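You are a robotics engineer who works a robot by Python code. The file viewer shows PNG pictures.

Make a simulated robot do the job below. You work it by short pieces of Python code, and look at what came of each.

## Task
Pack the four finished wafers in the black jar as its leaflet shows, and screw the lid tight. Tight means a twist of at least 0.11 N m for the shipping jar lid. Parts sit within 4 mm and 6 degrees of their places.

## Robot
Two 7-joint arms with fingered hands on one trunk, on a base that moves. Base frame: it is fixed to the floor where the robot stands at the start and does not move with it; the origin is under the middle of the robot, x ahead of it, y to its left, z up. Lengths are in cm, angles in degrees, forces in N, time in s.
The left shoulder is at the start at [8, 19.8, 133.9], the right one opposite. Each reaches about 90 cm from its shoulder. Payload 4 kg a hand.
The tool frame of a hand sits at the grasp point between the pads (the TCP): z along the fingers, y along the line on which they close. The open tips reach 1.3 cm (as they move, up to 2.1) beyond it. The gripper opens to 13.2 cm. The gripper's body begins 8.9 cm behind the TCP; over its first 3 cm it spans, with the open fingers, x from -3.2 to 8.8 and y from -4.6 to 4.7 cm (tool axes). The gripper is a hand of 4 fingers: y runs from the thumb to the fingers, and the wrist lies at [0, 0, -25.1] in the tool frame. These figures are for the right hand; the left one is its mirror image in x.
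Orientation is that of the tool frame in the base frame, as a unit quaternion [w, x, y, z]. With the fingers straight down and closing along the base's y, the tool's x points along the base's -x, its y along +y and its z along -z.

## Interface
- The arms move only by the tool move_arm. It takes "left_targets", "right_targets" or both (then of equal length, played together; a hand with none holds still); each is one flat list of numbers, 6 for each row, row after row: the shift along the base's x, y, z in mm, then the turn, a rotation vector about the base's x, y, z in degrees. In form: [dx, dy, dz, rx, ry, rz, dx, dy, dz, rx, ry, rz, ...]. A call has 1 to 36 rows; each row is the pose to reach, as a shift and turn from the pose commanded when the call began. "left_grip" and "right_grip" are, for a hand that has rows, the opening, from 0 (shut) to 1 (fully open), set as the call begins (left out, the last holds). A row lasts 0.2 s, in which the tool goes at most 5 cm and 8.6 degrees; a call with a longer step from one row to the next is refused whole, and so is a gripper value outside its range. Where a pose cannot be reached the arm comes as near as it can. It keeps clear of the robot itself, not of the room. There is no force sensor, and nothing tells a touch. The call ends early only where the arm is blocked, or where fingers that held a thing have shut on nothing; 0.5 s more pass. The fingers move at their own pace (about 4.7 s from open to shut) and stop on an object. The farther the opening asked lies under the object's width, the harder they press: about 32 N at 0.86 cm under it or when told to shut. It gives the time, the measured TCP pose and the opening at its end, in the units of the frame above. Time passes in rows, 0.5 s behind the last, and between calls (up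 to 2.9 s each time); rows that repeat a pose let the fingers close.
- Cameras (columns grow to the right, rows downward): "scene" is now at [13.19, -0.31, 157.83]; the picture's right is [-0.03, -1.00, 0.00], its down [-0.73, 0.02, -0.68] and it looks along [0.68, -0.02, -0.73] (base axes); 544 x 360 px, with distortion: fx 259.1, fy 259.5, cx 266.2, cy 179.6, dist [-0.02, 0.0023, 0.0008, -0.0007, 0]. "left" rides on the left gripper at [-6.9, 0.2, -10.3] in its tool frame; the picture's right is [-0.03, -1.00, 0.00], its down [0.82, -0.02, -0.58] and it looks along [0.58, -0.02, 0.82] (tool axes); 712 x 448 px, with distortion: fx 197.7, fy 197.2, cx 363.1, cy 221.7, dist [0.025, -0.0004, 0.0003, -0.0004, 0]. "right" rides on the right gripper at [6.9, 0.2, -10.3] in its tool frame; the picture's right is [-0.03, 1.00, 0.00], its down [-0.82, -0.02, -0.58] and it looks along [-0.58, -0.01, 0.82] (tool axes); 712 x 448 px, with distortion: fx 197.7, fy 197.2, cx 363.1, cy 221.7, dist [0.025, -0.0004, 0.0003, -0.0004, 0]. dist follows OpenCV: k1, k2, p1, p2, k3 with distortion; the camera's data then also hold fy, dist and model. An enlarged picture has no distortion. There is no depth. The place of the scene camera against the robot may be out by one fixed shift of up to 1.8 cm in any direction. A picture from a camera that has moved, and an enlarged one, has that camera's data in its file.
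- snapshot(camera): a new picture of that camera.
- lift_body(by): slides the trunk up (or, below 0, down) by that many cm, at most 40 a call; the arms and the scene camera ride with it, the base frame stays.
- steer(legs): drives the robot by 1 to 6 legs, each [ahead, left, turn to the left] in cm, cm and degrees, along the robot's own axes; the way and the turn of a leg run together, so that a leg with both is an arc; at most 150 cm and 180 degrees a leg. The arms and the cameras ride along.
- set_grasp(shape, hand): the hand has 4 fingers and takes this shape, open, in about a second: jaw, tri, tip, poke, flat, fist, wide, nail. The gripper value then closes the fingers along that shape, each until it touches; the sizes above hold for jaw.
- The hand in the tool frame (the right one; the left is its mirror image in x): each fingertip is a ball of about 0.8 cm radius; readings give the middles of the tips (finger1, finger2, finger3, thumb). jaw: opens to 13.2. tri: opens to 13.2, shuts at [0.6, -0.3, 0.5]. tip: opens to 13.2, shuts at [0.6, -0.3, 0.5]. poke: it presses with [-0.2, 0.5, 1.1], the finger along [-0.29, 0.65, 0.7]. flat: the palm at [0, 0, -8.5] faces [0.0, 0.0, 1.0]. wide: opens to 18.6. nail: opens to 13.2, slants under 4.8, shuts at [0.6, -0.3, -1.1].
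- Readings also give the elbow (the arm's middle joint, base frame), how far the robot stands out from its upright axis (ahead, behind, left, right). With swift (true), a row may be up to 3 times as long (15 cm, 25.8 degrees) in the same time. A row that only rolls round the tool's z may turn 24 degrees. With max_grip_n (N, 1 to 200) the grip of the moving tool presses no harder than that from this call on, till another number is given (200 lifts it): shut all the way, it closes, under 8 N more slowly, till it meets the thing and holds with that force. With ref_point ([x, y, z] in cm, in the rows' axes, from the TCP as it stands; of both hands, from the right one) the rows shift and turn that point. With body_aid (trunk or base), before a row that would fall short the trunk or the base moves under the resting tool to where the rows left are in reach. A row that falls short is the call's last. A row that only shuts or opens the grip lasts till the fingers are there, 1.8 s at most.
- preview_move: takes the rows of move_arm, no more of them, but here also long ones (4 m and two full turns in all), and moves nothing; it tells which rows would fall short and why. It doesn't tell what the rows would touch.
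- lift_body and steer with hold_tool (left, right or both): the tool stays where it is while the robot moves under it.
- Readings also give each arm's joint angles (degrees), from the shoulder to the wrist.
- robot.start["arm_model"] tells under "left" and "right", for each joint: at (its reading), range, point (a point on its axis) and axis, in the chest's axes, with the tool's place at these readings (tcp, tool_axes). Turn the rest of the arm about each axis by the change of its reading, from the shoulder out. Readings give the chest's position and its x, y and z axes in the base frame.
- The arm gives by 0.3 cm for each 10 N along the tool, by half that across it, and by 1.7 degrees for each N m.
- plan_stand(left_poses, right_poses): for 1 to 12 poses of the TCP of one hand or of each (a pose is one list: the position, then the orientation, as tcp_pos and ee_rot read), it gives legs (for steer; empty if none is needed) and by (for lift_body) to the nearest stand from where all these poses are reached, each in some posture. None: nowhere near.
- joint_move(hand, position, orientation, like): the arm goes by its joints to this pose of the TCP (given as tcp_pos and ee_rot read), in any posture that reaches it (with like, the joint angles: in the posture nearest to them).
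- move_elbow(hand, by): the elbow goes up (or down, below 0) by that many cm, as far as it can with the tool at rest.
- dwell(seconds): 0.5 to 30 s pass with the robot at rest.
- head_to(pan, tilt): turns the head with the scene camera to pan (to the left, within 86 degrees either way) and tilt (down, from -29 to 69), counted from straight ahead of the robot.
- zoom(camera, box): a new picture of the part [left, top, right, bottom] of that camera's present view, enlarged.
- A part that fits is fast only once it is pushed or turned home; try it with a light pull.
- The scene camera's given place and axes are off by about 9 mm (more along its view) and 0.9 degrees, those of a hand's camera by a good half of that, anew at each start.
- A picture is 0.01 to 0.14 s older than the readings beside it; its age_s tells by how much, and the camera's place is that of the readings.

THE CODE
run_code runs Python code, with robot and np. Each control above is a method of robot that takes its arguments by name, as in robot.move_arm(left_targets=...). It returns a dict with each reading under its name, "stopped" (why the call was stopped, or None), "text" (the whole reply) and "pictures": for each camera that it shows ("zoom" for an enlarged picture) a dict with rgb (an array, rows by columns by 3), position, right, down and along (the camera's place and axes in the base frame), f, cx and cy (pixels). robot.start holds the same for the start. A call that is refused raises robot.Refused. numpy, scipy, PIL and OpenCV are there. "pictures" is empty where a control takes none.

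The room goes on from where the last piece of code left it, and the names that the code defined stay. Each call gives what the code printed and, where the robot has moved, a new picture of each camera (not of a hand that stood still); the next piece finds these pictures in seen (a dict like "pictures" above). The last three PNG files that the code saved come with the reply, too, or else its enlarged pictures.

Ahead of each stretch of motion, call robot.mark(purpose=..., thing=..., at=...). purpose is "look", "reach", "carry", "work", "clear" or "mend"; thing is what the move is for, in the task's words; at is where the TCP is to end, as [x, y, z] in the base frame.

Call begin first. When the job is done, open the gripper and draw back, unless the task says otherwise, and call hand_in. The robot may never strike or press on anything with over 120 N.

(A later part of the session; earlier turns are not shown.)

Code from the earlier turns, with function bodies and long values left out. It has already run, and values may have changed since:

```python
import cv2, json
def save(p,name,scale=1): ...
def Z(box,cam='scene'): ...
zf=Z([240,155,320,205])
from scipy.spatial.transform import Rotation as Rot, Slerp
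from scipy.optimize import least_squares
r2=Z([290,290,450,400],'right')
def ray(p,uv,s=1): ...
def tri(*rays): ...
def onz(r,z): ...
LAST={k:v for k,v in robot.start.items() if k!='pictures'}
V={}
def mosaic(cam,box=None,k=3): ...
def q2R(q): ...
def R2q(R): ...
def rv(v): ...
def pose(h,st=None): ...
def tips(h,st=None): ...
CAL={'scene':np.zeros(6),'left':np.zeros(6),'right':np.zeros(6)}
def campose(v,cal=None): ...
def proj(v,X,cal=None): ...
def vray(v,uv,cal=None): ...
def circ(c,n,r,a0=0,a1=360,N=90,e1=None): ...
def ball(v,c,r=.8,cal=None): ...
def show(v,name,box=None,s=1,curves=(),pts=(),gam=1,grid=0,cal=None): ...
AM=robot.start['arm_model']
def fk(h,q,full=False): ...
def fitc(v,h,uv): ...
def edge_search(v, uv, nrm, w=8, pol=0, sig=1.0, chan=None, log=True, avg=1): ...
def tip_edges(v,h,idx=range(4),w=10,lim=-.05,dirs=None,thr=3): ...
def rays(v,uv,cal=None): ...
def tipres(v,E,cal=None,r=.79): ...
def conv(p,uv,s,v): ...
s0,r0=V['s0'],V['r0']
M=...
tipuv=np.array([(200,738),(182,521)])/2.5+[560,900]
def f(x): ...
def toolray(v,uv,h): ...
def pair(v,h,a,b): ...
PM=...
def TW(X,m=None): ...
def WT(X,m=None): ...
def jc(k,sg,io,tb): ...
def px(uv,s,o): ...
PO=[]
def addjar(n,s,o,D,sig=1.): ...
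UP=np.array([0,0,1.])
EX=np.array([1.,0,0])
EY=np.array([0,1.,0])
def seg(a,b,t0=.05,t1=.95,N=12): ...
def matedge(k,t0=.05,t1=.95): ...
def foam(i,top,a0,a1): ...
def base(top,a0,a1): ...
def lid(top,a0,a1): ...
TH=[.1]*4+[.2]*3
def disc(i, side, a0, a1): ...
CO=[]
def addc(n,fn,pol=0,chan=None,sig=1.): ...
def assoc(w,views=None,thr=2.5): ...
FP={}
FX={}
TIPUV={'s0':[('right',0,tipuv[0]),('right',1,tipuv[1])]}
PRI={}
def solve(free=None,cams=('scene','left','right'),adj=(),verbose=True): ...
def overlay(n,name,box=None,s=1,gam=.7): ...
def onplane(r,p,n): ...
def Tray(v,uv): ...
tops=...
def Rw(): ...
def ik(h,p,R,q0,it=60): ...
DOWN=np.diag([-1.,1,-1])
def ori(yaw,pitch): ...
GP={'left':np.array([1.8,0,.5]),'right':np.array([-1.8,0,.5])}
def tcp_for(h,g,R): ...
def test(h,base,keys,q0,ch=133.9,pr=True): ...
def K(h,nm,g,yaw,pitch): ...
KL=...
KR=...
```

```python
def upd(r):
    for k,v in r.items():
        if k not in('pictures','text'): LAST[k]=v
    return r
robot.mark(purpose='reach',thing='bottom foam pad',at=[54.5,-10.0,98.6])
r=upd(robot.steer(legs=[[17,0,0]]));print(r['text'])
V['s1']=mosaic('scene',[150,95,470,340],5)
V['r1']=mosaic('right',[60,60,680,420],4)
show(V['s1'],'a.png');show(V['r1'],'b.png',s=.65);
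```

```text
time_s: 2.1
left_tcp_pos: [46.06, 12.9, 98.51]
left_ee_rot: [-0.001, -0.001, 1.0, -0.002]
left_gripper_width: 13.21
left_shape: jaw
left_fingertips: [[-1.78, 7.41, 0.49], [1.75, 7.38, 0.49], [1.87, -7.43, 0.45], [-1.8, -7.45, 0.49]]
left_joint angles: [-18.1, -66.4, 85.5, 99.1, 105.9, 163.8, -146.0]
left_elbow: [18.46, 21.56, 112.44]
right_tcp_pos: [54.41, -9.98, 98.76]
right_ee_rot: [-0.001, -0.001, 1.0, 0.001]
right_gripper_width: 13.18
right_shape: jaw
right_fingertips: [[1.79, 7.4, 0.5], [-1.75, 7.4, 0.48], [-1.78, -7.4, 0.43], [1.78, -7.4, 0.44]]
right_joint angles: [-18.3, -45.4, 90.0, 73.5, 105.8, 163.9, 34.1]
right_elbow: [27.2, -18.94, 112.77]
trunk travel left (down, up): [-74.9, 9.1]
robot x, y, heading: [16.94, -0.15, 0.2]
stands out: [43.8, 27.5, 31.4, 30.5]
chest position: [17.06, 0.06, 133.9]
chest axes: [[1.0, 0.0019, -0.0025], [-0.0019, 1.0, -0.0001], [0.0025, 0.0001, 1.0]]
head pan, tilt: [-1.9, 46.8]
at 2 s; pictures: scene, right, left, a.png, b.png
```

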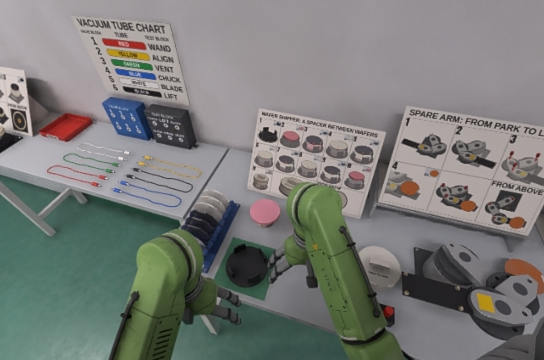

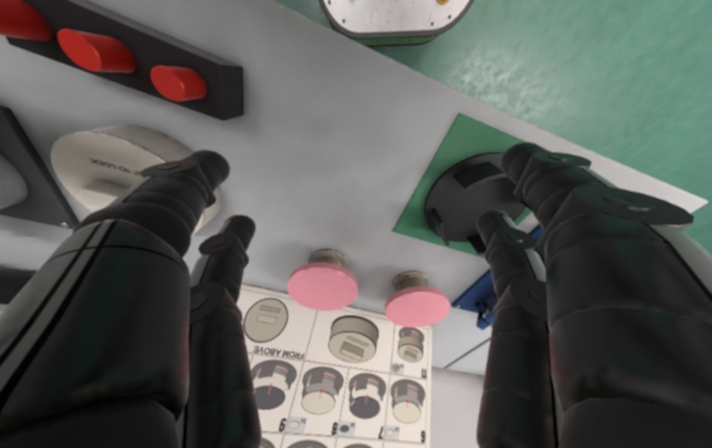

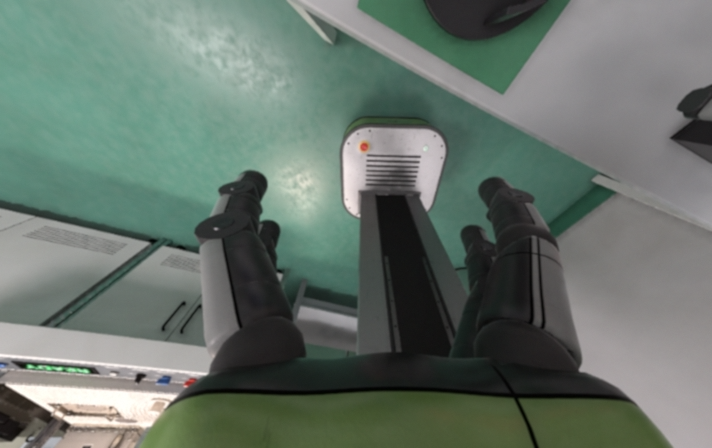

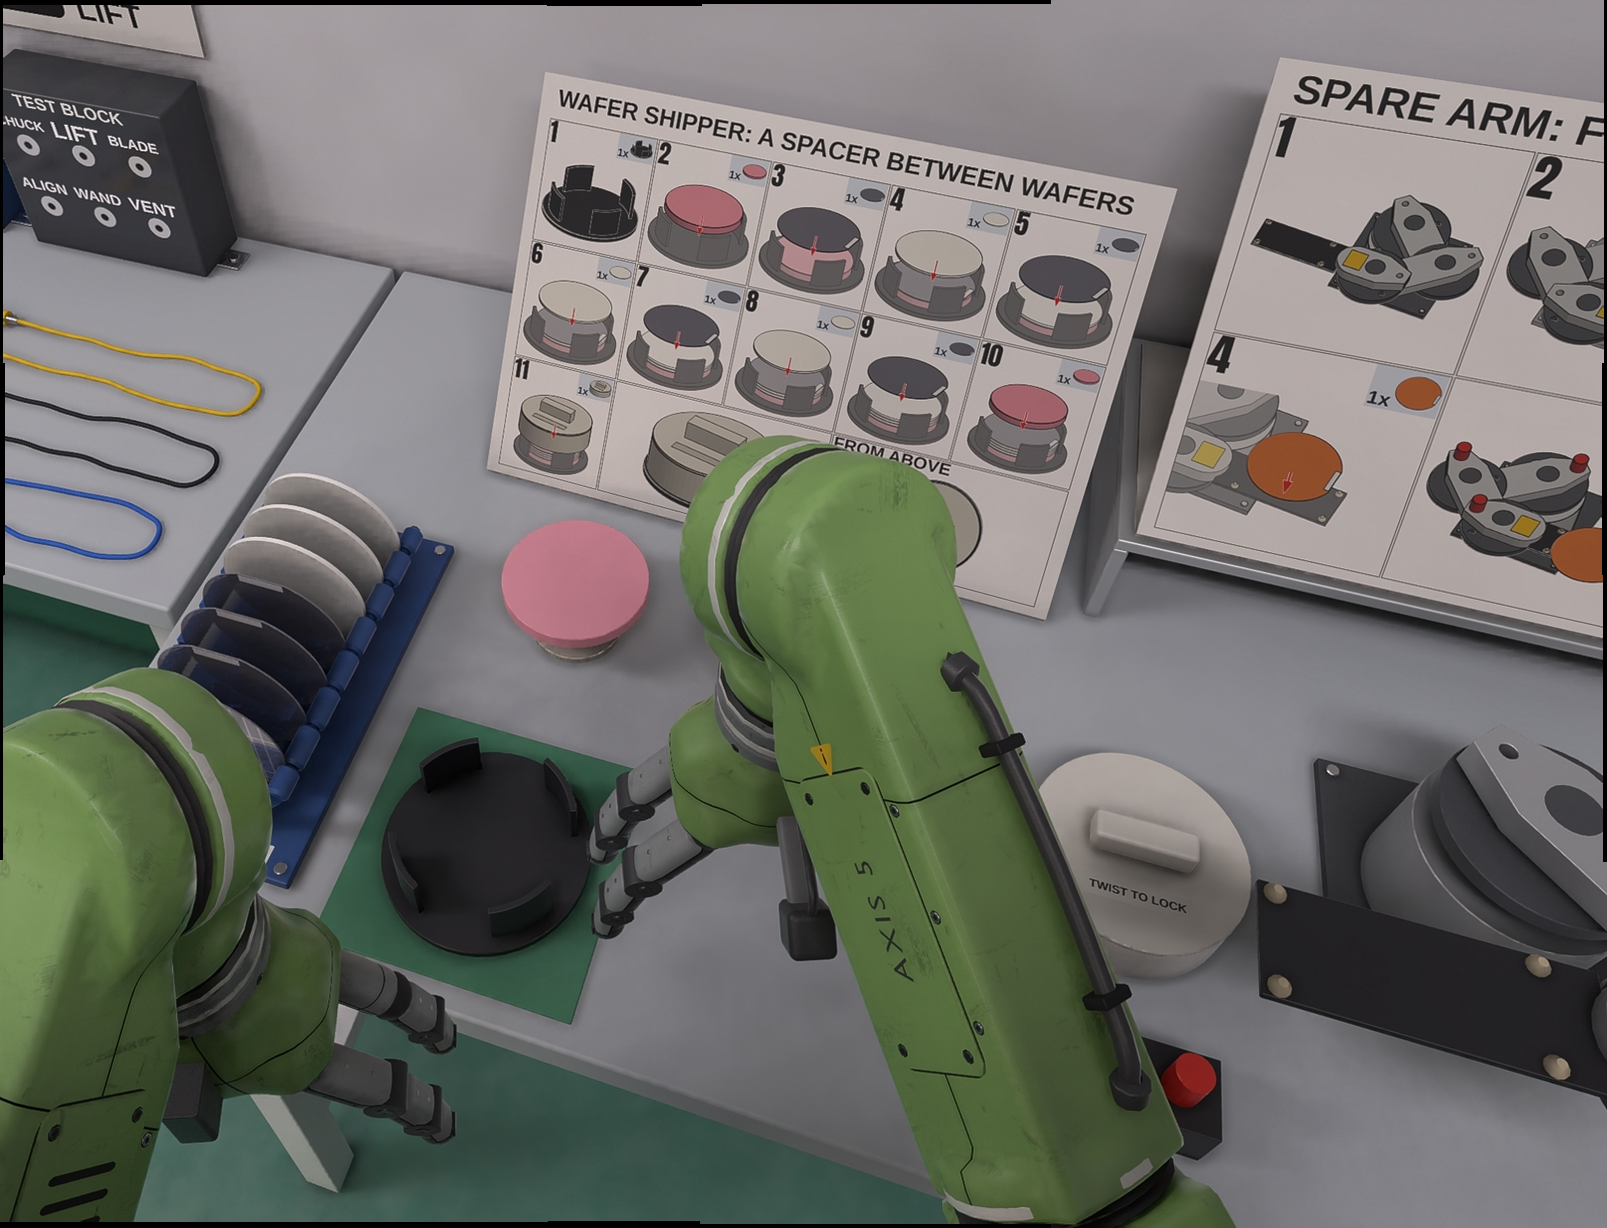

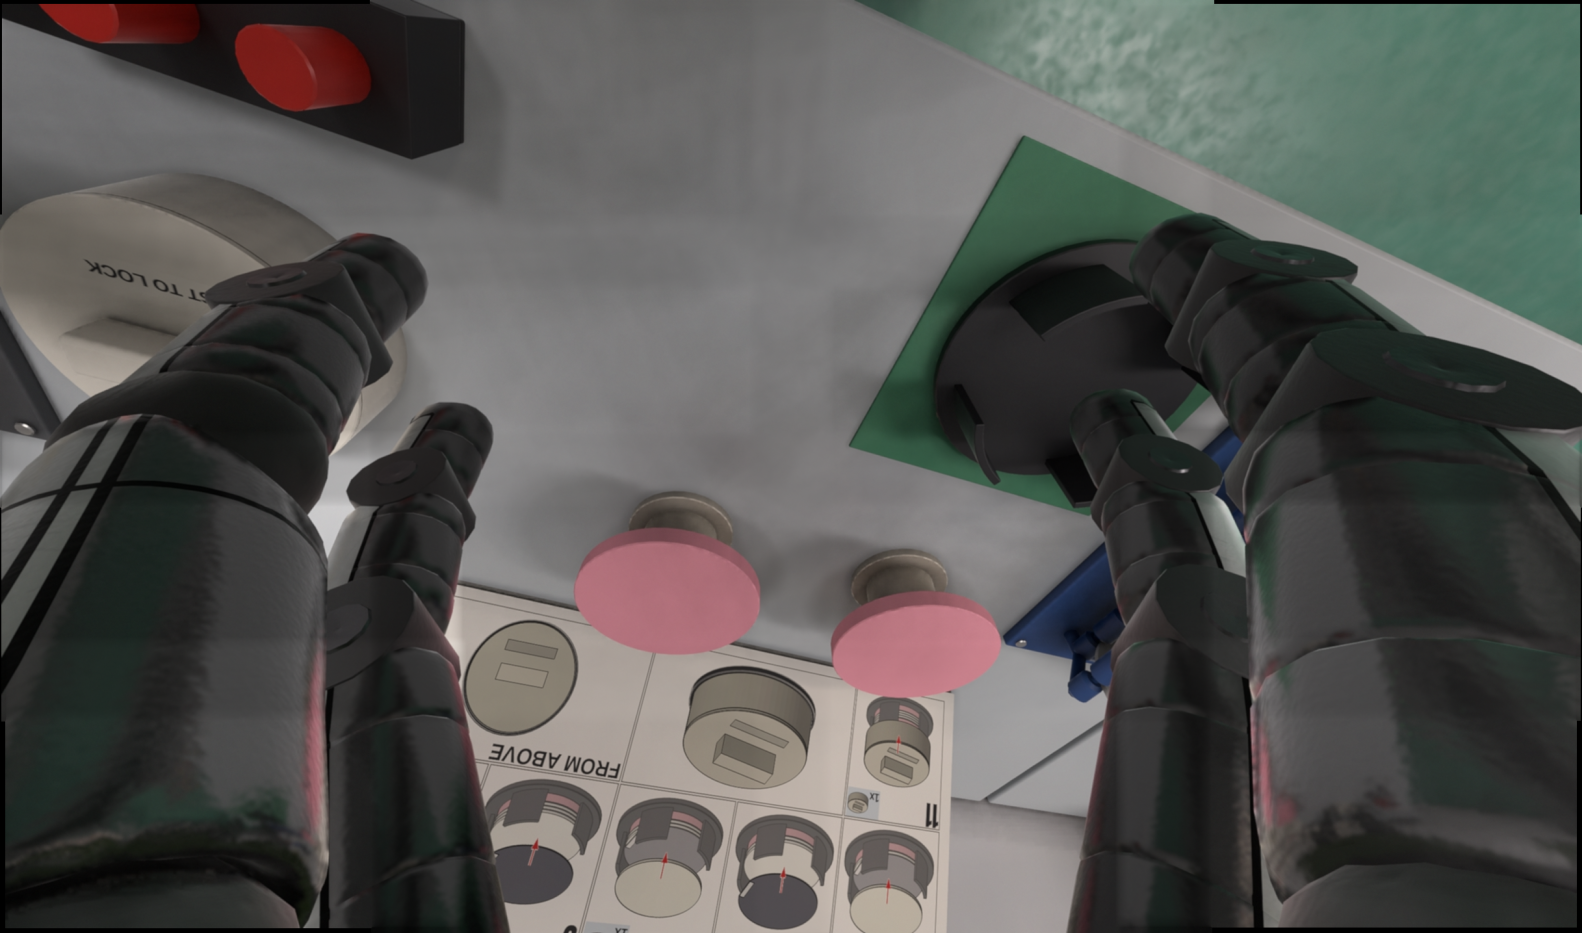

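```python
V['l1']=mosaic('left',[300,0,650,112],4)
for n in('r0','r1','l0','l1'):
    v=V[n];p,R=pose(v['cam'],v['state']);o,Rc=campose(v,np.zeros(6));print(n,R.T@(o-p),(R.T@Rc).T.ravel())
    h=v['cam'];pf,Rf=fk(h,v['state'][h+'_joint angles']);print('   fk',pf,p)
for n in('s0','s1'): print(V[n]['position'],V[n]['along'],V[n]['right'])
show(V['s1'],'a.png',[370,725,610,965],5,gam=.55,grid=20)
show(V['l1'],'b.png',gam=.6,grid=50)
show(V['s1'],'c.png',[140,460,470,900],3,gam=.6,grid=20);
```

```text
r0 [  6.97    0.231 -10.5  ] [-0.023  1.     0.001 -0.817 -0.018 -0.577 -0.577 -0.014  0.817]
   fk [ 37.382 -10.027 -35.152] [ 37.47 -10.02  98.58]
r1 [  6.88    0.274 -10.246] [-0.025  1.     0.001 -0.816 -0.02  -0.577 -0.577 -0.016  0.816]
   fk [ 37.398 -10.022 -35.127] [54.41 -9.98 98.76]
l0 [ -7.02    0.25  -10.206] [-0.026 -1.    -0.     0.816 -0.021 -0.578  0.577 -0.015  0.816]
   fk [ 28.934  12.83  -35.305] [29.1  12.78 98.69]
l1 [ -6.79    0.195 -10.304] [-0.024 -1.     0.002  0.817 -0.021 -0.576  0.576 -0.012  0.817]
   fk [ 29.014  12.842 -35.266] [46.06 12.9  98.51]
[ 13.19  -0.31 157.83] [ 0.683 -0.022 -0.73 ] [-0.033 -1.     0.   ]
[ 30.21  -0.28 157.8 ] [ 0.682 -0.021 -0.731] [-0.031 -1.     0.   ]
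at 2 s; pictures: a.png, b.png, c.png
```

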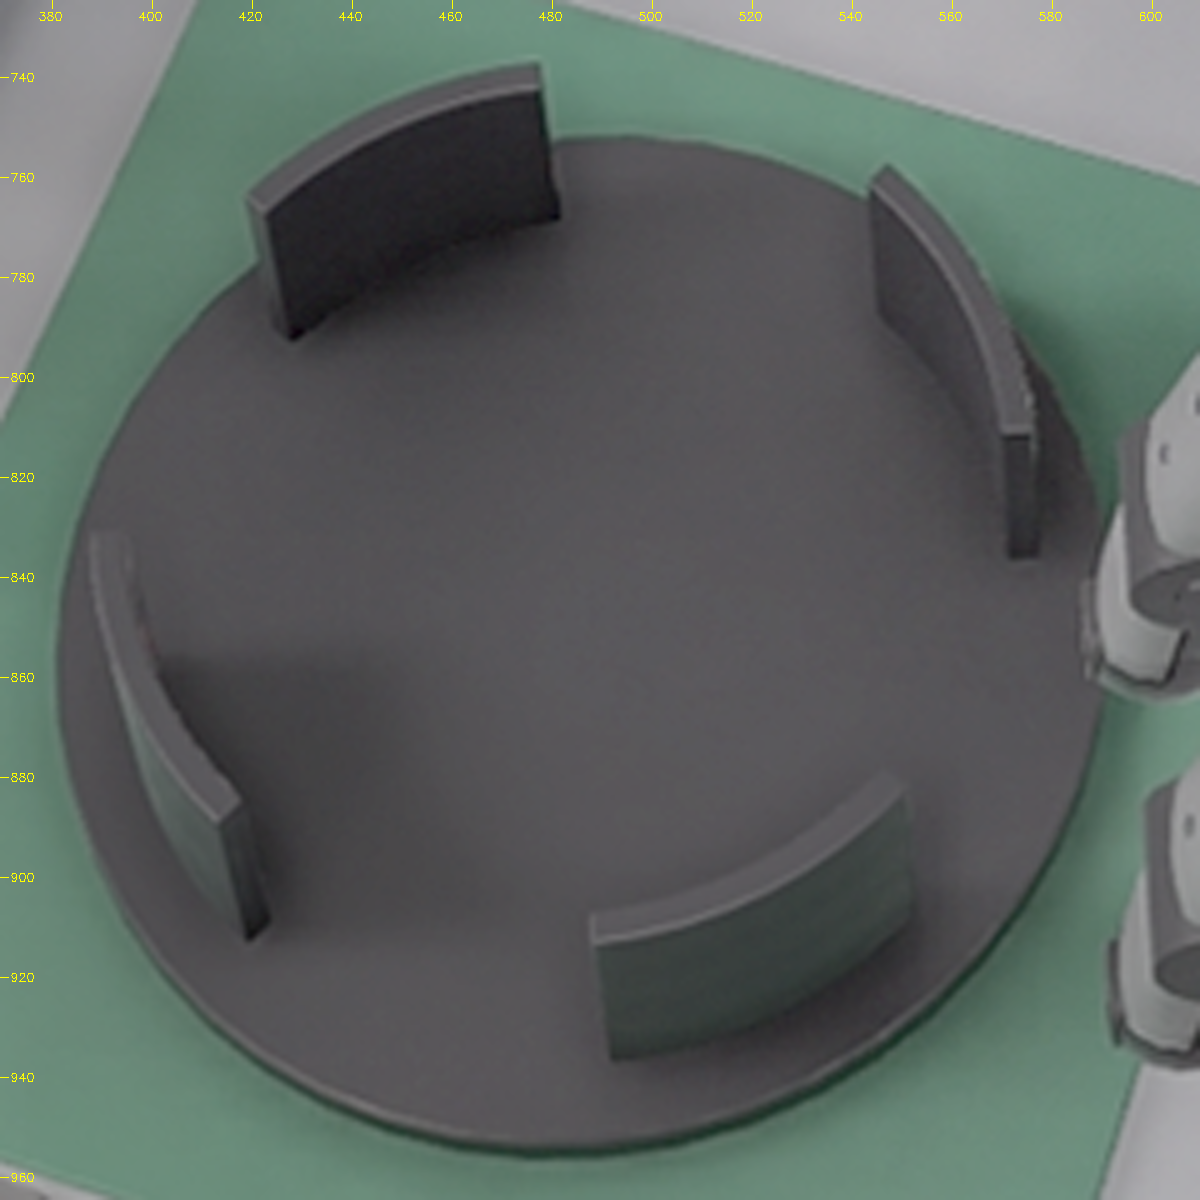

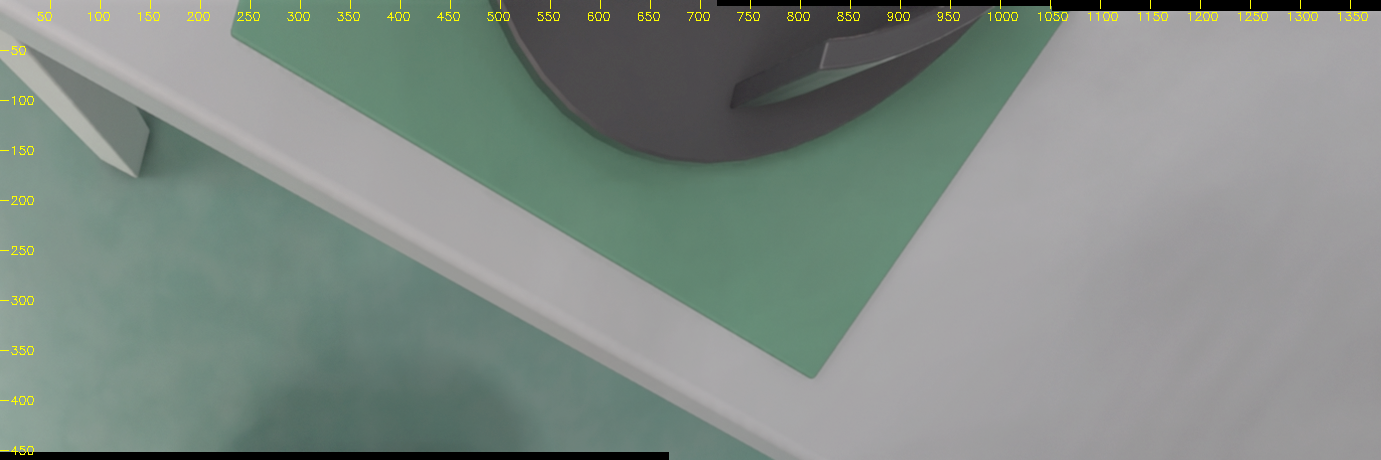

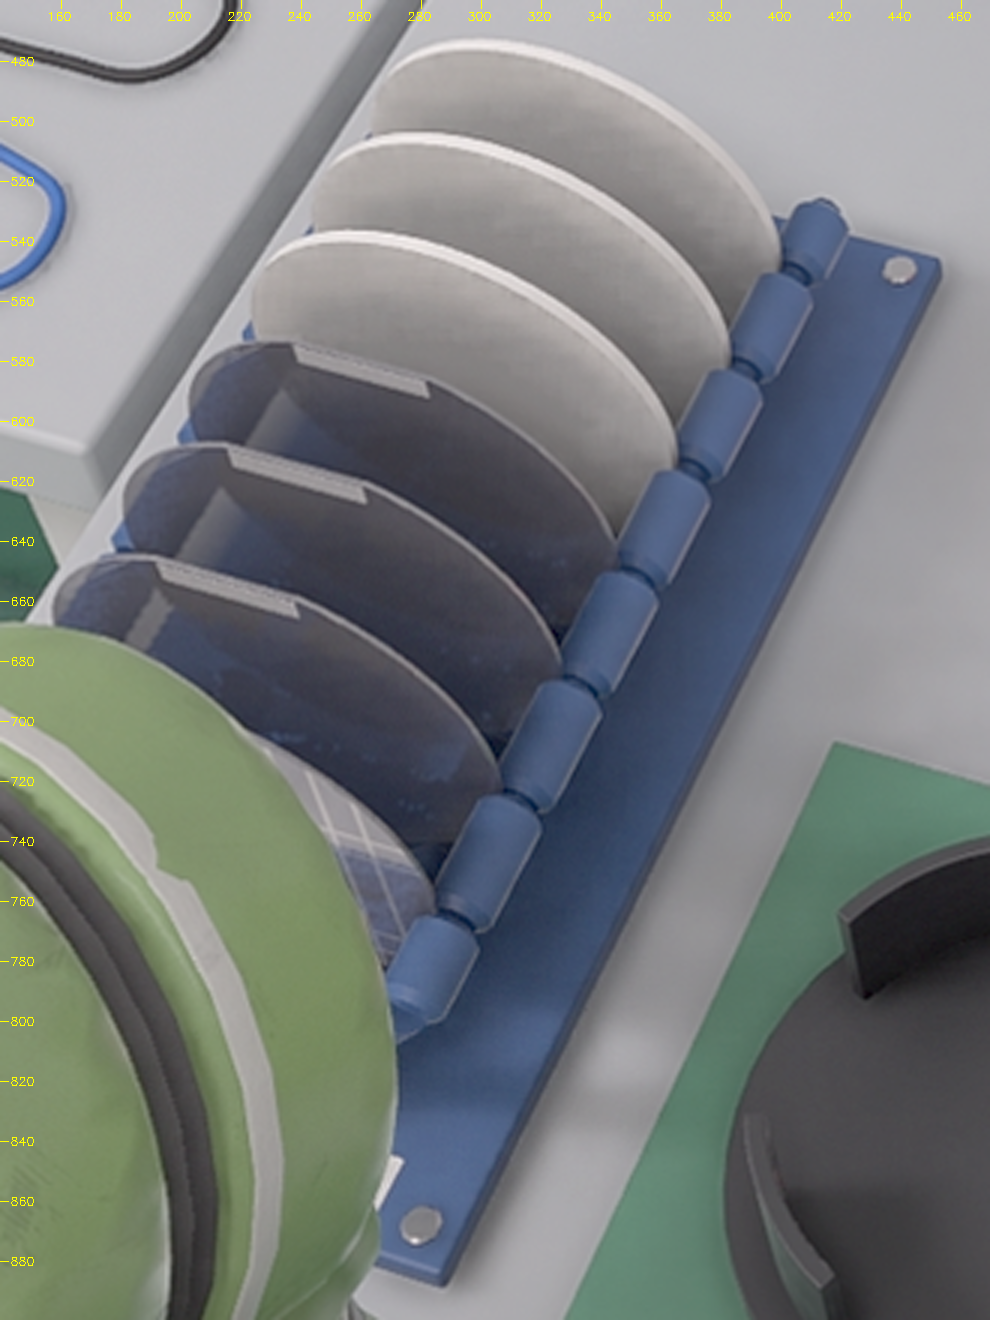

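```python
def orth(R): U,_,Vt=np.linalg.svd(R);return U@Vt
MNT={'right':(np.array([6.9,.22,-10.3]),orth(np.array([[-.025,1,0],[-.8165,-.0204,-.577],[-.577,-.0144,.8167]]).T)),'left':(np.array([-6.9,.22,-10.3]),orth(np.array([[-.025,-1,0],[.8165,-.0204,-.577],[.577,-.0144,.8167]]).T))}
def prep(v):
    h=v['cam'];o=np.array(v['position'],float);Rc=orth(np.array([v['right'],v['down'],v['along']],float).T)
    if h!='scene':
        p,R=pose(h,v['state']);t,Rm=MNT[h];o=(o+p+R@t)/2;Rc=orth(Rc+R@Rm)
    v['o0'],v['R0']=o,Rc;return v
def rv(v): return cv2.Rodrigues(np.radians(np.asarray(v,float)))[0]
def nompose(v):
    if 'o0' not in v: prep(v)
    o,R=v['o0'],v['R0']
    if 'adj' in v: o,R=o+v['adj'][:3],rv(v['adj'][3:])@R
    return o,R
def campose(v,cal=None):
    c=CAL[v['cam']] if cal is None else cal;o,R=nompose(v);return o+R@c[:3],R@rv(c[3:6])
def vtool(v):
    o,Rc=nompose(v);t,Rm=MNT[v['cam']];R=Rc@Rm.T;return o-R@t,R
def ltips(h,st):
    T=np.array(st[h+'_fingertips'],float);T[:,0]=np.sign(T[:,0])*1.79;return T
def vtips(v): p,R=vtool(v);return p+ltips(v['cam'],v['state'])@R.T
def tip_edges(v,idx=range(4),w=10,lim=-.05,dirs=-13,thr=3):
    out=[];p,R=vtool(v);T=vtips(v)
    for i in idx:
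        c=T[i];B=ball(v,c)[:-1];uv=proj(v,B);cc=proj(v,c)[0]
        dl=np.array([0,np.sin(np.radians(dirs))*(1 if i<2 else -1),-np.cos(np.radians(dirs))]);ok=((B-c)/.8)@(R@dl)<lim
        tg=np.roll(uv,-1,0)-np.roll(uv,1,0);n=np.c_[tg[:,1],-tg[:,0]];n/=np.linalg.norm(n,axis=1)[:,None];n*=np.sign(np.sum(n*(uv-cc),1))[:,None]
        e,m=edge_search(v,uv[ok],n[ok],w,1);out.append((v['cam'],i,e[m>thr]))
    return out
def tipres(v,E,cal=None,r=.8):
    T=vtips(v);o,d=rays(v,np.vstack([e[2] for e in E]),cal);Cc=np.vstack([np.tile(T[i],(len(e),1)) for _,i,e in E])
    return np.linalg.norm(np.cross(Cc-o,d),axis=1)-r
for v in V.values(): prep(v)
addjar('s1',5,[370,725],{'0+ot':(248,197),'0+it':(265,215),'0+ib':(290,342),'0-ot':(540,63),'0-it':(541,85),'0-ib':(561,217),'3+ot':(889,163),'3+it':(869,183),'3-it':(1003,430),'3-ot':(1032,430),'3-ib':(1008,557),'3-ob':(1039,557),'2+it':(890,768),'2+ot':(909,790),'2-it':(590,915),'2-ot':(592,944),'2-ob':(611,1061),'1+it':(243,800),'1+ot':(220,822),'1+ib':(270,922),'1+ob':(248,944),'1-it':(123,531),'1-ot':(91,533)},.7)
addjar('l1',1,[0,0],{'2-ob':(730,108),'2-ib':(735,86),'2-ot':(821,69),'2-it':(827,40)},1.5)
def matc(n,uv,a,b,sg=1.5): PO.append((n,lambda m:np.array([a*m['hm'],b*m['hm'],.05]),np.array(uv,float),sg))
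matc('l1',(813,379),-1,-1);matc('l1',(230,35),-1,1);matc('s1',(418.3,707),1,1);matc('s1',(571,1024),-1,-1);matc('r1',np.array((1024,136))/.65,-1,-1,2);matc('r1',np.array((849,445))/.65,1,-1,2)
c1=lambda uv:px(uv,3,[140,460]);c0=lambda uv:px(uv,3,[80,440])
FP['screwBR'].update(s1=c1((899,269)),r1=np.array((1021,643))/.65)
FP['screwFR']={'s0':c0((581,1231)),'s1':c1((421,1225))}
FP['plateScrew']={'s0':(1378,757),'s1':(1332,770),'r1':np.array((24,428))/.65}
FP['blade1']={'s0':(1257,776),'s1':(1258,881)};FP['blade2']={'s0':(1254,869),'s1':(1259,996)}
FP['pin1']={'s0':(1274,785),'s1':(1276,893)};FP['pin2']={'s0':(1271,861),'s1':(1279,986)}
FP['leafTL']={'s0':(551,39),'s1':(545,72)};FP['leafTR']={'s0':(1213,146),'s1':(1177,189)};FP['leafBR']={'s0':(1084,618),'s1':(1046,619)}
FP['vent']={'s0':(131,235),'s1':(159,228)};FP['lift']={'s0':(50,152),'s1':(83,156)}
FP['groove0']={'s0':c0((619,909)),'s1':c1((454,921))};FP['groove3']={'s0':c0((803,596)),'s1':c1((635,577))};FP['groove6']={'s0':c0((968,318)),'s1':c1((795,273))}
FP['mk1L']={'s0':c0((311,549)),'s1':c1((165,578))};FP['mk1R']={'s0':c0((458,585)),'s1':c1((301,620))};FP['mk3L']={'s0':c0((448,349)),'s1':c1((297,361))};FP['mk3R']={'s0':c0((589,384)),'s1':c1((432,399))}
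TIPUV['s1']=[('right',0,np.array((609,921))),('right',1,np.array((604,848))),('left',2,np.array((437,1123))),('left',3,np.array((437,1036)))]
TIPUV['s1'][2:]=[('left',2,np.array((437,1123))),('left',3,np.array((437,1036)))]
AS=[.07,.07,.07,.1,.1,.1]
for v in V.values(): v['adjs']=AS
ALL=['s0','r0','s1','r1','l1']
solve(adj=ALL,verbose=False)
for fn in[matedge(0,.03,.18),matedge(0,.35,.85),matedge(1,.05,.85),matedge(2,.5,.95),matedge(3,.03,.28),base(0,140,250),base(1,-8,15),base(1,75,105),foam(1,1,-55,95),foam(1,0,125,270),lid(1,-120,55),disc(6,1,-50,80),disc(5,1,-50,-32),disc(5,1,-15,75),disc(4,1,-50,75)]: addc('s1',fn)
for fn in[matedge(3),matedge(2,.6,.95),matedge(0,.05,.65),base(0,200,290),foam(1,1,-55,80),foam(1,0,130,260),foam(2,1,-70,80),foam(2,0,110,255),lid(1,200,290)]: addc('r1',fn)
for fn in[matedge(2),matedge(3,.03,.4),base(0,165,200),base(1,235,250)]: addc('l1',fn)
assoc(4);solve(adj=ALL,verbose=False);assoc(2.5);solve(adj=ALL)
for k in FX: print(k,WT(FX[k]))
for n in ALL: print(n,V[n]['adj'])
overlay('s1','a.png',[140,440,1330,1180],1.3);overlay('r1','b.png',None,.6)
```

```text
{'s0 pts': (58, 0.55), 'r0 pts': (56, 0.53), 's1 pts': (50, 0.49), 'l1 pts': (12, 0.66), 'r1 pts': (4, 1.05), 's0 edges': (252, 0.3), 'r0 edges': (165, 0.54), 's1 edges': (185, 0.34), 'r1 edges': (131, 0.41), 'l1 edges': (31, 0.54), 's0 free': (38, 0.32), 'r0 free': (2, 0.44), 's1 free': (38, 0.32), 'r1 free': (4, 0.4), 'r0 tips': (65, 0.5), 'l0 tips': (70, 0.49), 's0 tipuv': (4, 1.0), 's1 tipuv': (8, 0.61), 'prior': (18, 0.78), 'adj': (30, 0.64), 'reg': (36, 0.0)}
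{'Cx': 62.53, 'Cy': 4.07, 'zt': 85.03, 'th': -21.03, 'hm': 8.04, 'ju': 0.01, 'jv': 0.02, 'jy': -0.01, 'Rb': 6.36, 'hb': 0.74, 'ri': 5.19, 'ro': 5.54, 'hw': 4.1, 'al': 20.74, 'f1u': 17.56, 'f1v': 0.02, 'f2u': 17.58, 'f2v': -15.02, 'rf': 4.94, 'hf': 5.41, 'tf': 0.94, 'dv': 17.11, 'dh': 6.39, 'rd': 5.0, 'rs': 5.03, 'lu': 10.08, 'lv': -36.84, 'rl': 6.29, 'hl': 3.6, 'd0': -0.86, 'd1': 1.94, 'd2': 4.75, 'd3': 7.46, 'd4': 10.47, 'd5': 13.27, 'd6': 15.76}
{'scene': array([ 0.311,  0.23 , -3.198,  0.075,  0.494,  1.36 ]), 'left': array([-0.621,  0.162, -0.586,  0.203,  0.253, -0.098]), 'right': array([-0.092,  0.593,  2.167, -0.458, -0.12 , -0.043])}
screwBR [20.092 11.308  0.841]
screwFR [-5.112 11.312  0.913]
plateScrew [ 20.768 -48.992   0.931]
blade1 [  0.932 -37.268  19.783]
blade2 [ -4.213 -37.207  19.811]
pin1 [  0.523 -37.949  19.921]
pin2 [ -3.619 -37.912  19.908]
leafTL [44.167 10.65  26.209]
leafTR [ 42.984 -31.655  26.189]
leafBR [ 27.343 -31.136   0.586]
vent [43.141 47.141  4.68 ]
lift [42.412 52.001 11.771]
groove0 [-0.851 11.799  5.501]
groove3 [ 7.727 11.891  5.238]
groove6 [16.759 12.167  4.534]
mk1L [ 2.044 18.734 10.373]
mk1R [ 1.899 15.55  10.567]
mk3L [ 7.437 18.611 10.623]
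mk3R [ 7.468 15.559 10.529]
s0 [ 0.017  0.008 -0.008  0.013 -0.003 -0.005]
r0 [ 0.074 -0.023 -0.061  0.034 -0.1   -0.048]
s1 [-0.019 -0.009  0.009 -0.01   0.002 -0.006]
r1 [-0.013 -0.036 -0.016 -0.065  0.038  0.028]
l1 [-0.086  0.153  0.05   0.018  0.076 -0.063]
at 2 s; pictures: a.png, b.png
```

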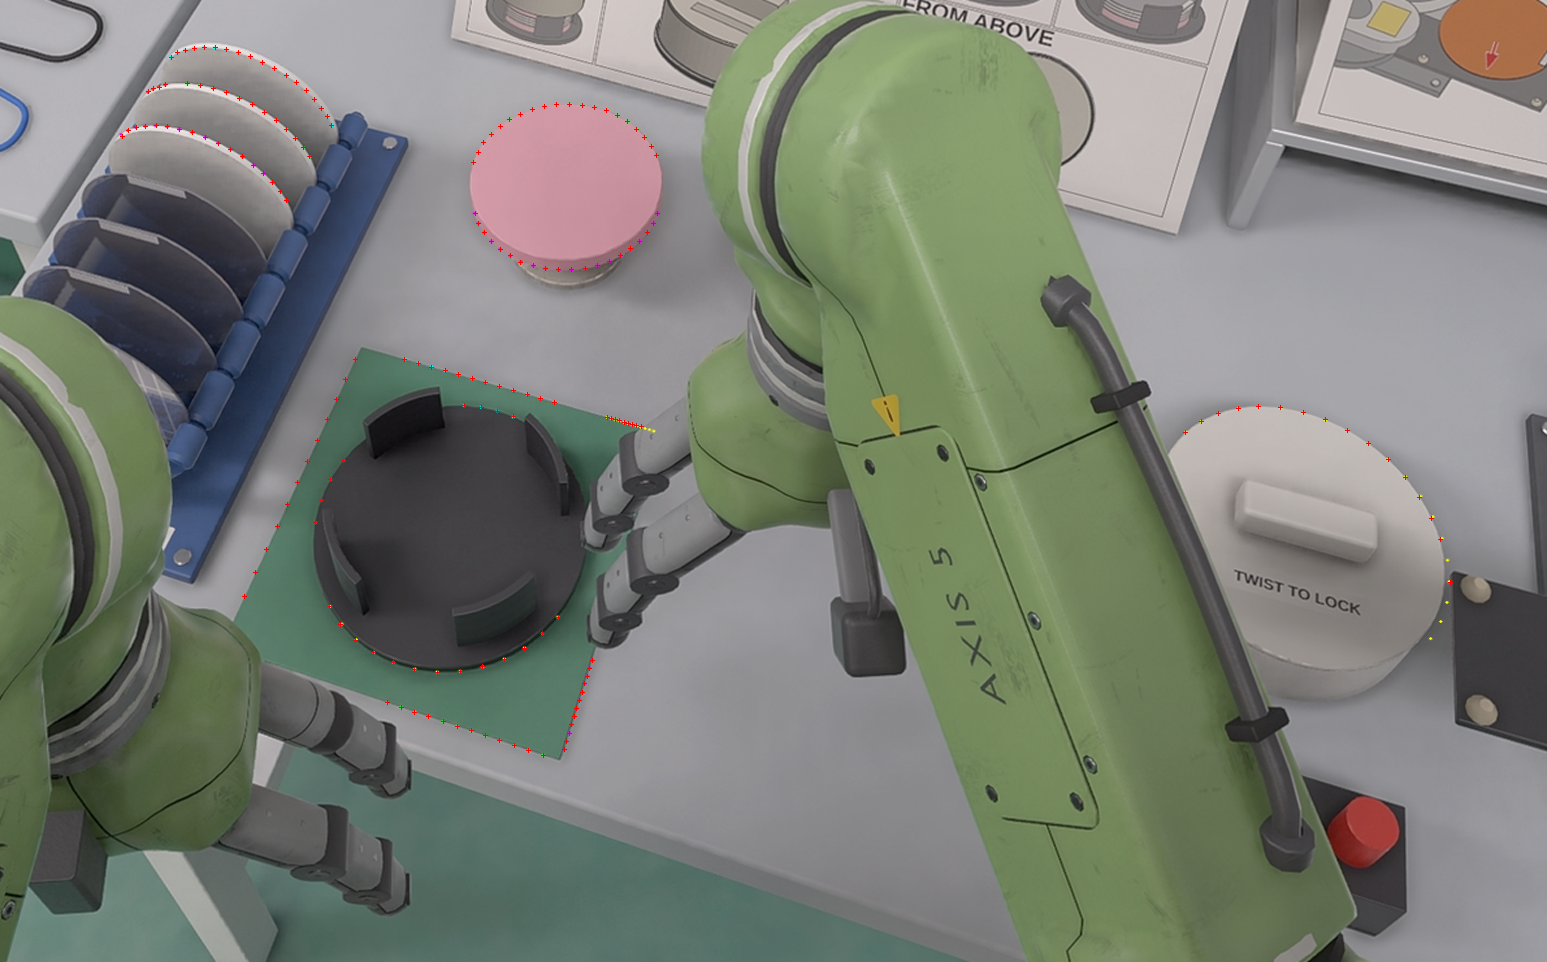

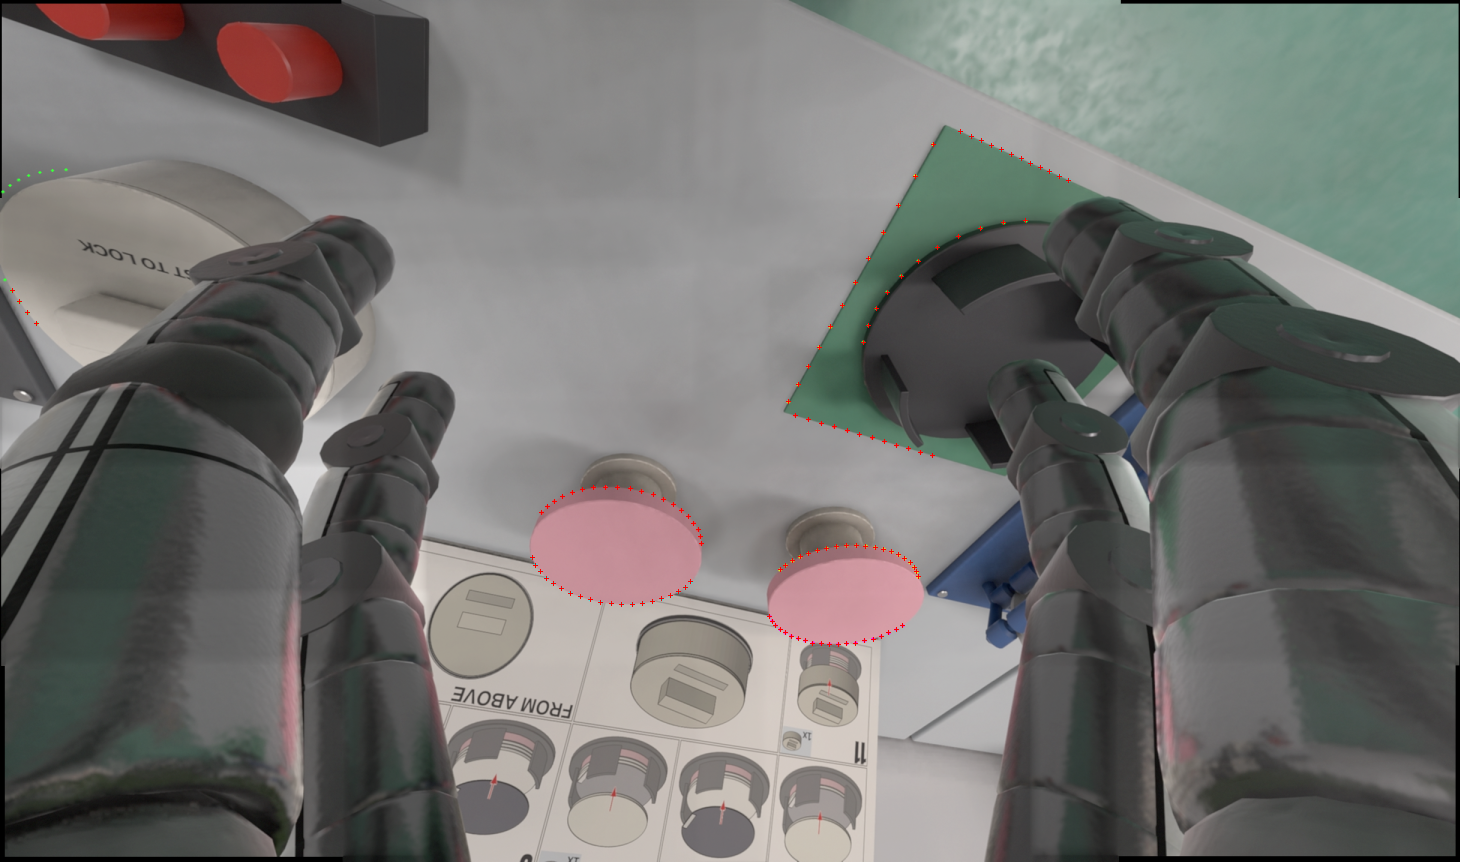

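```python
CH=np.array([17.02,0.05,133.9])
def toW(p,R): return TW(p),Rw()@R
def toT(p,R): return WT(p),Rw().T@R
R=ori(0,72);p=tcp_for('left',[-8.5,17.1,11],R);pw,RW=toW(p,R)
q0=np.array(LAST['left_joint angles'])
for seed in([24,-56,70,67,91,-51,16],[30,-60,80,60,70,-51,36]):
    q1,e=ik('left',pw-CH,RW,seed);print(q1,e)
q1,e=ik('left',pw-CH,RW,[24,-56,70,67,91,-51,16])
for t in np.linspace(0,1,11):
    pp,RR,pts,ax=fk('left',q0+(q1-q0)*t,True);T=WT(pp+CH+np.array(LAST['left_fingertips'])@RR.T)
    print(round(t,1),WT(pp+CH).round(1),'tips',T.round(0).tolist(),'wrist',WT(pts[5]+CH).round(0))
print(WT(pose('right')[0]))
import inspect
print(robot.move_arm.__doc__)
```

```text
[ 41.142 -65.052  62.219  91.657  91.185 -74.512  28.867] 0.018517406800946535
[ 41.132 -65.953  63.645  90.623  91.336 -74.311  28.286] 0.00020539452125611818
0.0 [-18.6   2.3  13.6] tips [[-20.0, 10.0, 13.0], [-23.0, 9.0, 13.0], [-18.0, -5.0, 13.0], [-14.0, -4.0, 13.0]] wrist [-19.   2.  39.]
0.1 [-18.2  13.6  13.4] tips [[-21.0, 20.0, 15.0], [-24.0, 19.0, 15.0], [-16.0, 7.0, 10.0], [-13.0, 9.0, 11.0]] wrist [-19.   5.  37.]
0.2 [-18.   23.2  16.1] tips [[-22.0, 29.0, 20.0], [-24.0, 27.0, 18.0], [-14.0, 18.0, 12.0], [-12.0, 20.0, 13.0]] wrist [-19.   7.  35.]
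0.3 [-17.4  30.4  20.5] tips [[-22.0, 34.0, 25.0], [-24.0, 33.0, 23.0], [-13.0, 27.0, 15.0], [-10.0, 28.0, 18.0]] wrist [-20.   9.  33.]
0.4 [-16.   34.6  25.2] tips [[-21.0, 38.0, 30.0], [-23.0, 37.0, 27.0], [-11.0, 32.0, 20.0], [-9.0, 33.0, 23.0]] wrist [-21.  11.  31.]
0.5 [-13.6  35.9  28.9] tips [[-19.0, 39.0, 33.0], [-20.0, 39.0, 30.0], [-8.0, 34.0, 24.0], [-6.0, 34.0, 28.0]] wrist [-23.  13.  30.]
0.6 [-10.6  34.8  30.5] tips [[-16.0, 38.0, 35.0], [-17.0, 39.0, 32.0], [-5.0, 32.0, 26.0], [-4.0, 31.0, 30.0]] wrist [-25.  14.  28.]
0.7 [-7.8 31.9 29.3] tips [[-12.0, 37.0, 34.0], [-13.0, 38.0, 30.0], [-3.0, 28.0, 25.0], [-2.0, 27.0, 29.0]] wrist [-26.  15.  26.]
0.8 [-5.9 27.6 25.6] tips [[-9.0, 34.0, 29.0], [-9.0, 35.0, 26.0], [-2.0, 22.0, 22.0], [-2.0, 21.0, 25.0]] wrist [-28.  16.  24.]
0.9 [-6.  22.6 19.7] tips [[-7.0, 30.0, 23.0], [-7.0, 30.0, 19.0], [-4.0, 16.0, 16.0], [-4.0, 15.0, 20.0]] wrist [-30.  17.  22.]
1.0 [-8.4 17.1 12.9] tips [[-7.0, 25.0, 14.0], [-8.0, 24.0, 11.0], [-9.0, 10.0, 11.0], [-7.0, 10.0, 14.0]] wrist [-32.  17.  21.]
[ -2.534 -16.024  13.731]
None
at 2 s; pictures: none, as the robot has not moved
```

```python
robot.mark(purpose='reach',thing='first wafer',at=[float(x) for x in pw])
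r=upd(robot.joint_move(hand='left',position=[float(x) for x in pw],orientation=[float(x) for x in R2q(RW)],like=[float(x) for x in q1]));print(r['text'])
CMD={'left':(pw.copy(),RW.copy()),'right':(np.array([54.44,-10.0,98.7]),DOWN.copy())}
print(pw,R2q(RW))
V['l2']=mosaic('left',[120,20,660,400],3)
show(V['l2'],'a.png',gam=.8,grid=50);
```

```text
Traceback (most recent call last):
  File "code19", line 3, in <module>
    r=upd(robot.joint_move(hand='left',position=[float(x) for x in pw],orientation=[float(x) for x in R2q(RW)],like=[float(x) for x in q1]));print(r['text'])
          ~~~~~~~~~~~~~~~~^^^^^^^^^^^^^^^^^^^^^^^^^^^^^^^^^^^^^^^^^^^^^^^^^^^^^^^^^^^^^^^^^^^^^^^^^^^^^^^^^^^^^^^^^^^^^^^^^^^^^^^^^^^^^^^^^
Refused: it found no way there; nothing moved
at 2 s; pictures: scene
```

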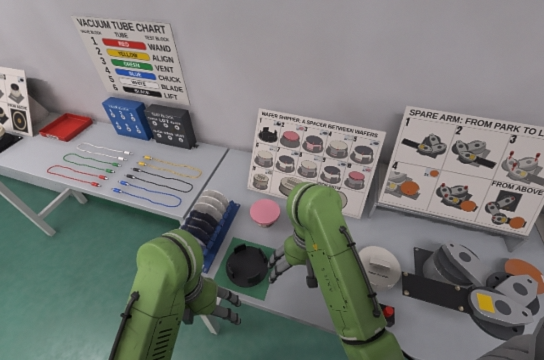

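```python
from scipy.optimize import minimize
goal=tcp_for('left',[-5,17.1,9],ori(0,72));Rg=Rw()@ori(0,72)
def jpath(q1,N=13): return [fk('left',q0+(q1-q0)*t,True) for t in np.linspace(0,1,N)]
def cost(q1,pr=False):
    J=jpath(q1);Pp=WT(np.array([j[0] for j in J])+CH);L=np.linalg.norm(np.diff(Pp,axis=0),axis=1).sum()+np.linalg.norm(Pp[-1]-goal)
    a,b=Pp[0],Pp[-1];t=np.clip((Pp-a)@(b-a)/((b-a)@(b-a)),0,1);dev=np.linalg.norm(Pp-a-t[:,None]*(b-a),axis=1).max()
    ang=Rot.from_matrix(Rg@J[-1][1].T).magnitude()*57.3
    if pr: print(Pp.round(0).tolist(),L,dev,ang)
    return L+.5*ang+5*max(0,dev-15)+3*max(0,Pp[:,0].max()+10)+3*max(0,12-Pp[:,2].min())
s=minimize(cost,[30,-64,60,92,92,-35,0],bounds=[(-20,60),(-64,0),(20,93),(40,130),(60,125),(-80,-30),(-90,90)],method='SLSQP');q1=s.x;print(q1);cost(q1,True)
pp,RR=fk('left',q1);print(toT(pp+CH,RR))
test('left',(17,0,0),KL,q1)
```

```text
[ 21.923 -64.     38.675 100.474 117.459 -30.    -20.227]
[[-19.0, 2.0, 14.0], [-19.0, 9.0, 12.0], [-19.0, 15.0, 11.0], [-19.0, 20.0, 11.0], [-18.0, 24.0, 11.0], [-18.0, 27.0, 12.0], [-16.0, 29.0, 13.0], [-15.0, 30.0, 14.0], [-13.0, 29.0, 14.0], [-12.0, 27.0, 14.0], [-11.0, 24.0, 13.0], [-10.0, 20.0, 12.0], [-10.0, 16.0, 11.0]] 50.73685793115641 14.900263837134105 22.361765008187504
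(array([-10.   ,  15.685,  11.328]), array([[-0.103, -0.313,  0.944],
       [ 0.035,  0.948,  0.318],
       [-0.994,  0.065, -0.087]]))
   pre [ 33. -61.  62.  85.  91. -64.  24.] err 0.00 max 0.00 bend 55 wrist [ 24.  30. -30.] elb [ -1.  14. -25.]
   w1 [ 25. -53.  59.  78.  89. -54.  21.] err 0.00 max 0.00 bend 46 wrist [ 28.  29. -33.] elb [  1.  16. -26.]
   up [ 25. -64.  75.  89.  78. -60.  42.] err 0.01 max 0.01 bend 52 wrist [ 28.  29. -22.] elb [  0.  16. -23.]
   over [ -32.  -21.   90.   34.   39. -133.   57.] err 0.00 max 0.00 bend 105 wrist [ 43.  -2. -15.] elb [ 17.  14. -18.]
   place [ -29.  -20.   79.   38.   36. -119.   48.] err 0.00 max 0.00 bend 97 wrist [ 44.   0. -22.] elb [ 17.  15. -21.]
   out [ -26.  -23.   92.   35.   48. -131.   53.] err 0.01 max 0.01 bend 104 wrist [ 45.   2. -14.] elb [ 17.  15. -18.]
   pre s [  5. -37.  91.  55.  43. -82.  87.] err 0.00 max 0.00 bend 69 wrist [ 43.  23. -13.] elb [ 14.  20. -20.]
   s3 [  1. -14.  72.  39.  36. -65.  81.] err 0.01 max 0.01 bend 56 wrist [ 51.  20. -22.] elb [ 20.  20. -22.]
   s over [ -22.   15.   73.    2.   57. -143.  148.] err 0.00 max 0.00 bend 110 wrist [ 56.   0. -16.] elb [ 28.  12. -13.]
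   s place [ -22.   -3.   72.   23.   44. -125.  135.] err 0.01 max 0.01 bend 100 wrist [ 51.   2. -22.] elb [ 23.  14. -19.]
at 2 s; pictures: none, as the robot has not moved
```

```python
pw,RW=toW(np.array([-10.,18.5,12]),ori(13,80))
q1,e=ik('left',pw-CH,RW,q1);print(q1,e);cost(q1,True)
robot.mark(purpose='reach',thing='first wafer',at=[float(x) for x in pw])
r=upd(robot.joint_move(hand='left',position=[float(x) for x in pw],orientation=[float(x) for x in R2q(RW)],like=[float(x) for x in q1]));print(r['text'])
CMD={'left':(pw.copy(),RW.copy()),'right':(np.array([54.44,-10.0,98.7]),DOWN.copy())}
print(pw,R2q(RW))
V['l2']=mosaic('left',[120,20,660,400],3)
show(V['l2'],'a.png',gam=.8,grid=50);
```

```text
[ 39.604 -65.105  50.051  96.101  99.111 -54.779  11.618] 0.00018518307304863903
[[-19.0, 2.0, 14.0], [-19.0, 11.0, 13.0], [-19.0, 19.0, 13.0], [-19.0, 25.0, 15.0], [-19.0, 30.0, 17.0], [-18.0, 33.0, 20.0], [-17.0, 35.0, 22.0], [-15.0, 35.0, 23.0], [-13.0, 34.0, 23.0], [-12.0, 32.0, 22.0], [-10.0, 28.0, 19.0], [-10.0, 24.0, 16.0], [-10.0, 19.0, 12.0]] 65.19803205347817 20.573164759958573 15.256156720521943
Traceback (most recent call last):
  File "code21", line 5, in <module>
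    r=upd(robot.joint_move(hand='left',position=[float(x) for x in pw],orientation=[float(x) for x in R2q(RW)],like=[float(x) for x in q1]));print(r['text'])
          ~~~~~~~~~~~~~~~~^^^^^^^^^^^^^^^^^^^^^^^^^^^^^^^^^^^^^^^^^^^^^^^^^^^^^^^^^^^^^^^^^^^^^^^^^^^^^^^^^^^^^^^^^^^^^^^^^^^^^^^^^^^^^^^^^
Refused: it found no way there; nothing moved
at 2 s; pictures: scene
```

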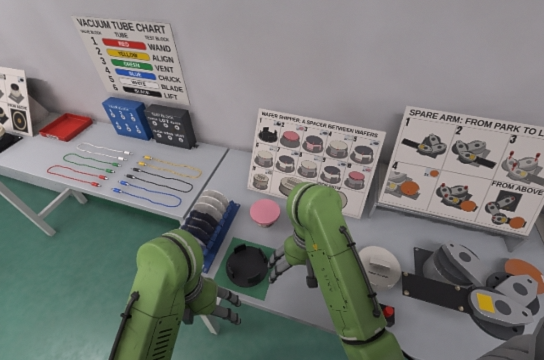

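```python
def rows_of(h,poses):
    p0,R0=CMD[h];out=[]
    for p,R in poses: out+=[float(x) for x in np.r_[(p-p0)*10,Rot.from_matrix(R@R0.T).as_rotvec(degrees=True)]]
    return out
CMD={'left':(np.array([46.05,12.85,98.6]),DOWN.copy()),'right':(np.array([54.44,-10.0,98.7]),DOWN.copy())}
qa=np.array([24,-63,40,100,112,-32,-14.]);cost(qa,True)
J=[(j[0]+CH,orth(j[1])) for j in jpath(qa,25)[1:]]
k1=toW(*K('left','',[-5,17.1,9],0,72)[1:]);k2=toW(*K('left','',[-.9,17.1,7.1],0,72)[1:]);k3=toW(*K('left','',[-.9,17.1,19],0,72)[1:])
for nm,ps in(('direct',[k1]),('direct2',[k2]),('jointlike',J),('jointlike+',J+[k1,k2,k3])):
    try: print(nm,robot.preview_move(left_targets=rows_of('left',ps))['text'])
    except robot.Refused as ex: print(nm,ex)
```

```text
[[-19.0, 2.0, 14.0], [-19.0, 9.0, 12.0], [-19.0, 16.0, 11.0], [-19.0, 21.0, 12.0], [-19.0, 25.0, 13.0], [-18.0, 28.0, 14.0], [-16.0, 30.0, 15.0], [-15.0, 31.0, 15.0], [-13.0, 30.0, 16.0], [-12.0, 28.0, 15.0], [-10.0, 25.0, 15.0], [-10.0, 21.0, 13.0], [-9.0, 17.0, 12.0]] 52.50374512496569 15.71740141106212 21.883615163349344
direct left hand would fall short: row 1 (row 1: the arm would meet the robot's body; short by 10.5 cm and 39.0 degrees; the last pose is in reach with the trunk moved by 5.0 cm; with body_aid the robot looks for a place from which the rows are in reach)
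left fingertips at the last pose, as now bent (base frame): [[67.4, 28.4, 97.4], [66.4, 28.8, 94.0], [61.0, 15.0, 94.0], [62.1, 14.6, 97.5]]
direct2 left hand would fall short: row 1 (row 1: joint 5 at its end (1 is at the shoulder); short by 10.7 cm and 34.0 degrees; another posture of the arm reaches the last pose; with body_aid the robot looks for a place from which the rows are in reach)
left fingertips at the last pose, as now bent (base frame): [[71.2, 26.9, 95.5], [70.2, 27.3, 92.1], [64.9, 13.5, 92.1], [65.9, 13.1, 95.6]]
jointlike left hand would fall short: row 13, 14, 15, 16, 17, 18, 19, 20, 21, 22, 23, 24 (row 13: the arm would meet the robot's body; short by 0.3 cm and 2.0 degrees; the last pose is in reach with the trunk moved by -50.0 cm; with body_aid the robot looks for a place from which the rows are in reach)
left fingertips at the last pose, as now bent (base frame): [[60.5, 30.2, 99.0], [60.2, 30.4, 95.4], [59.4, 15.7, 94.4], [59.7, 15.4, 98.0]]
jointlike+ left hand would fall short: row 13, 14, 15, 16, 17, 18, 19, 20, 21, 22, 23, 24, 25, 26, 27 (row 13: the arm would meet the robot's body; short by 0.3 cm and 2.0 degrees; another posture of the arm reaches the last pose; with body_aid the robot looks for a place from which the rows are in reach)
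left fingertips at the last pose, as now bent (base frame): [[71.2, 26.9, 107.4], [70.2, 27.3, 104.0], [64.9, 13.5, 104.0], [65.9, 13.1, 107.5]]
at 2 s; pictures: scene
```

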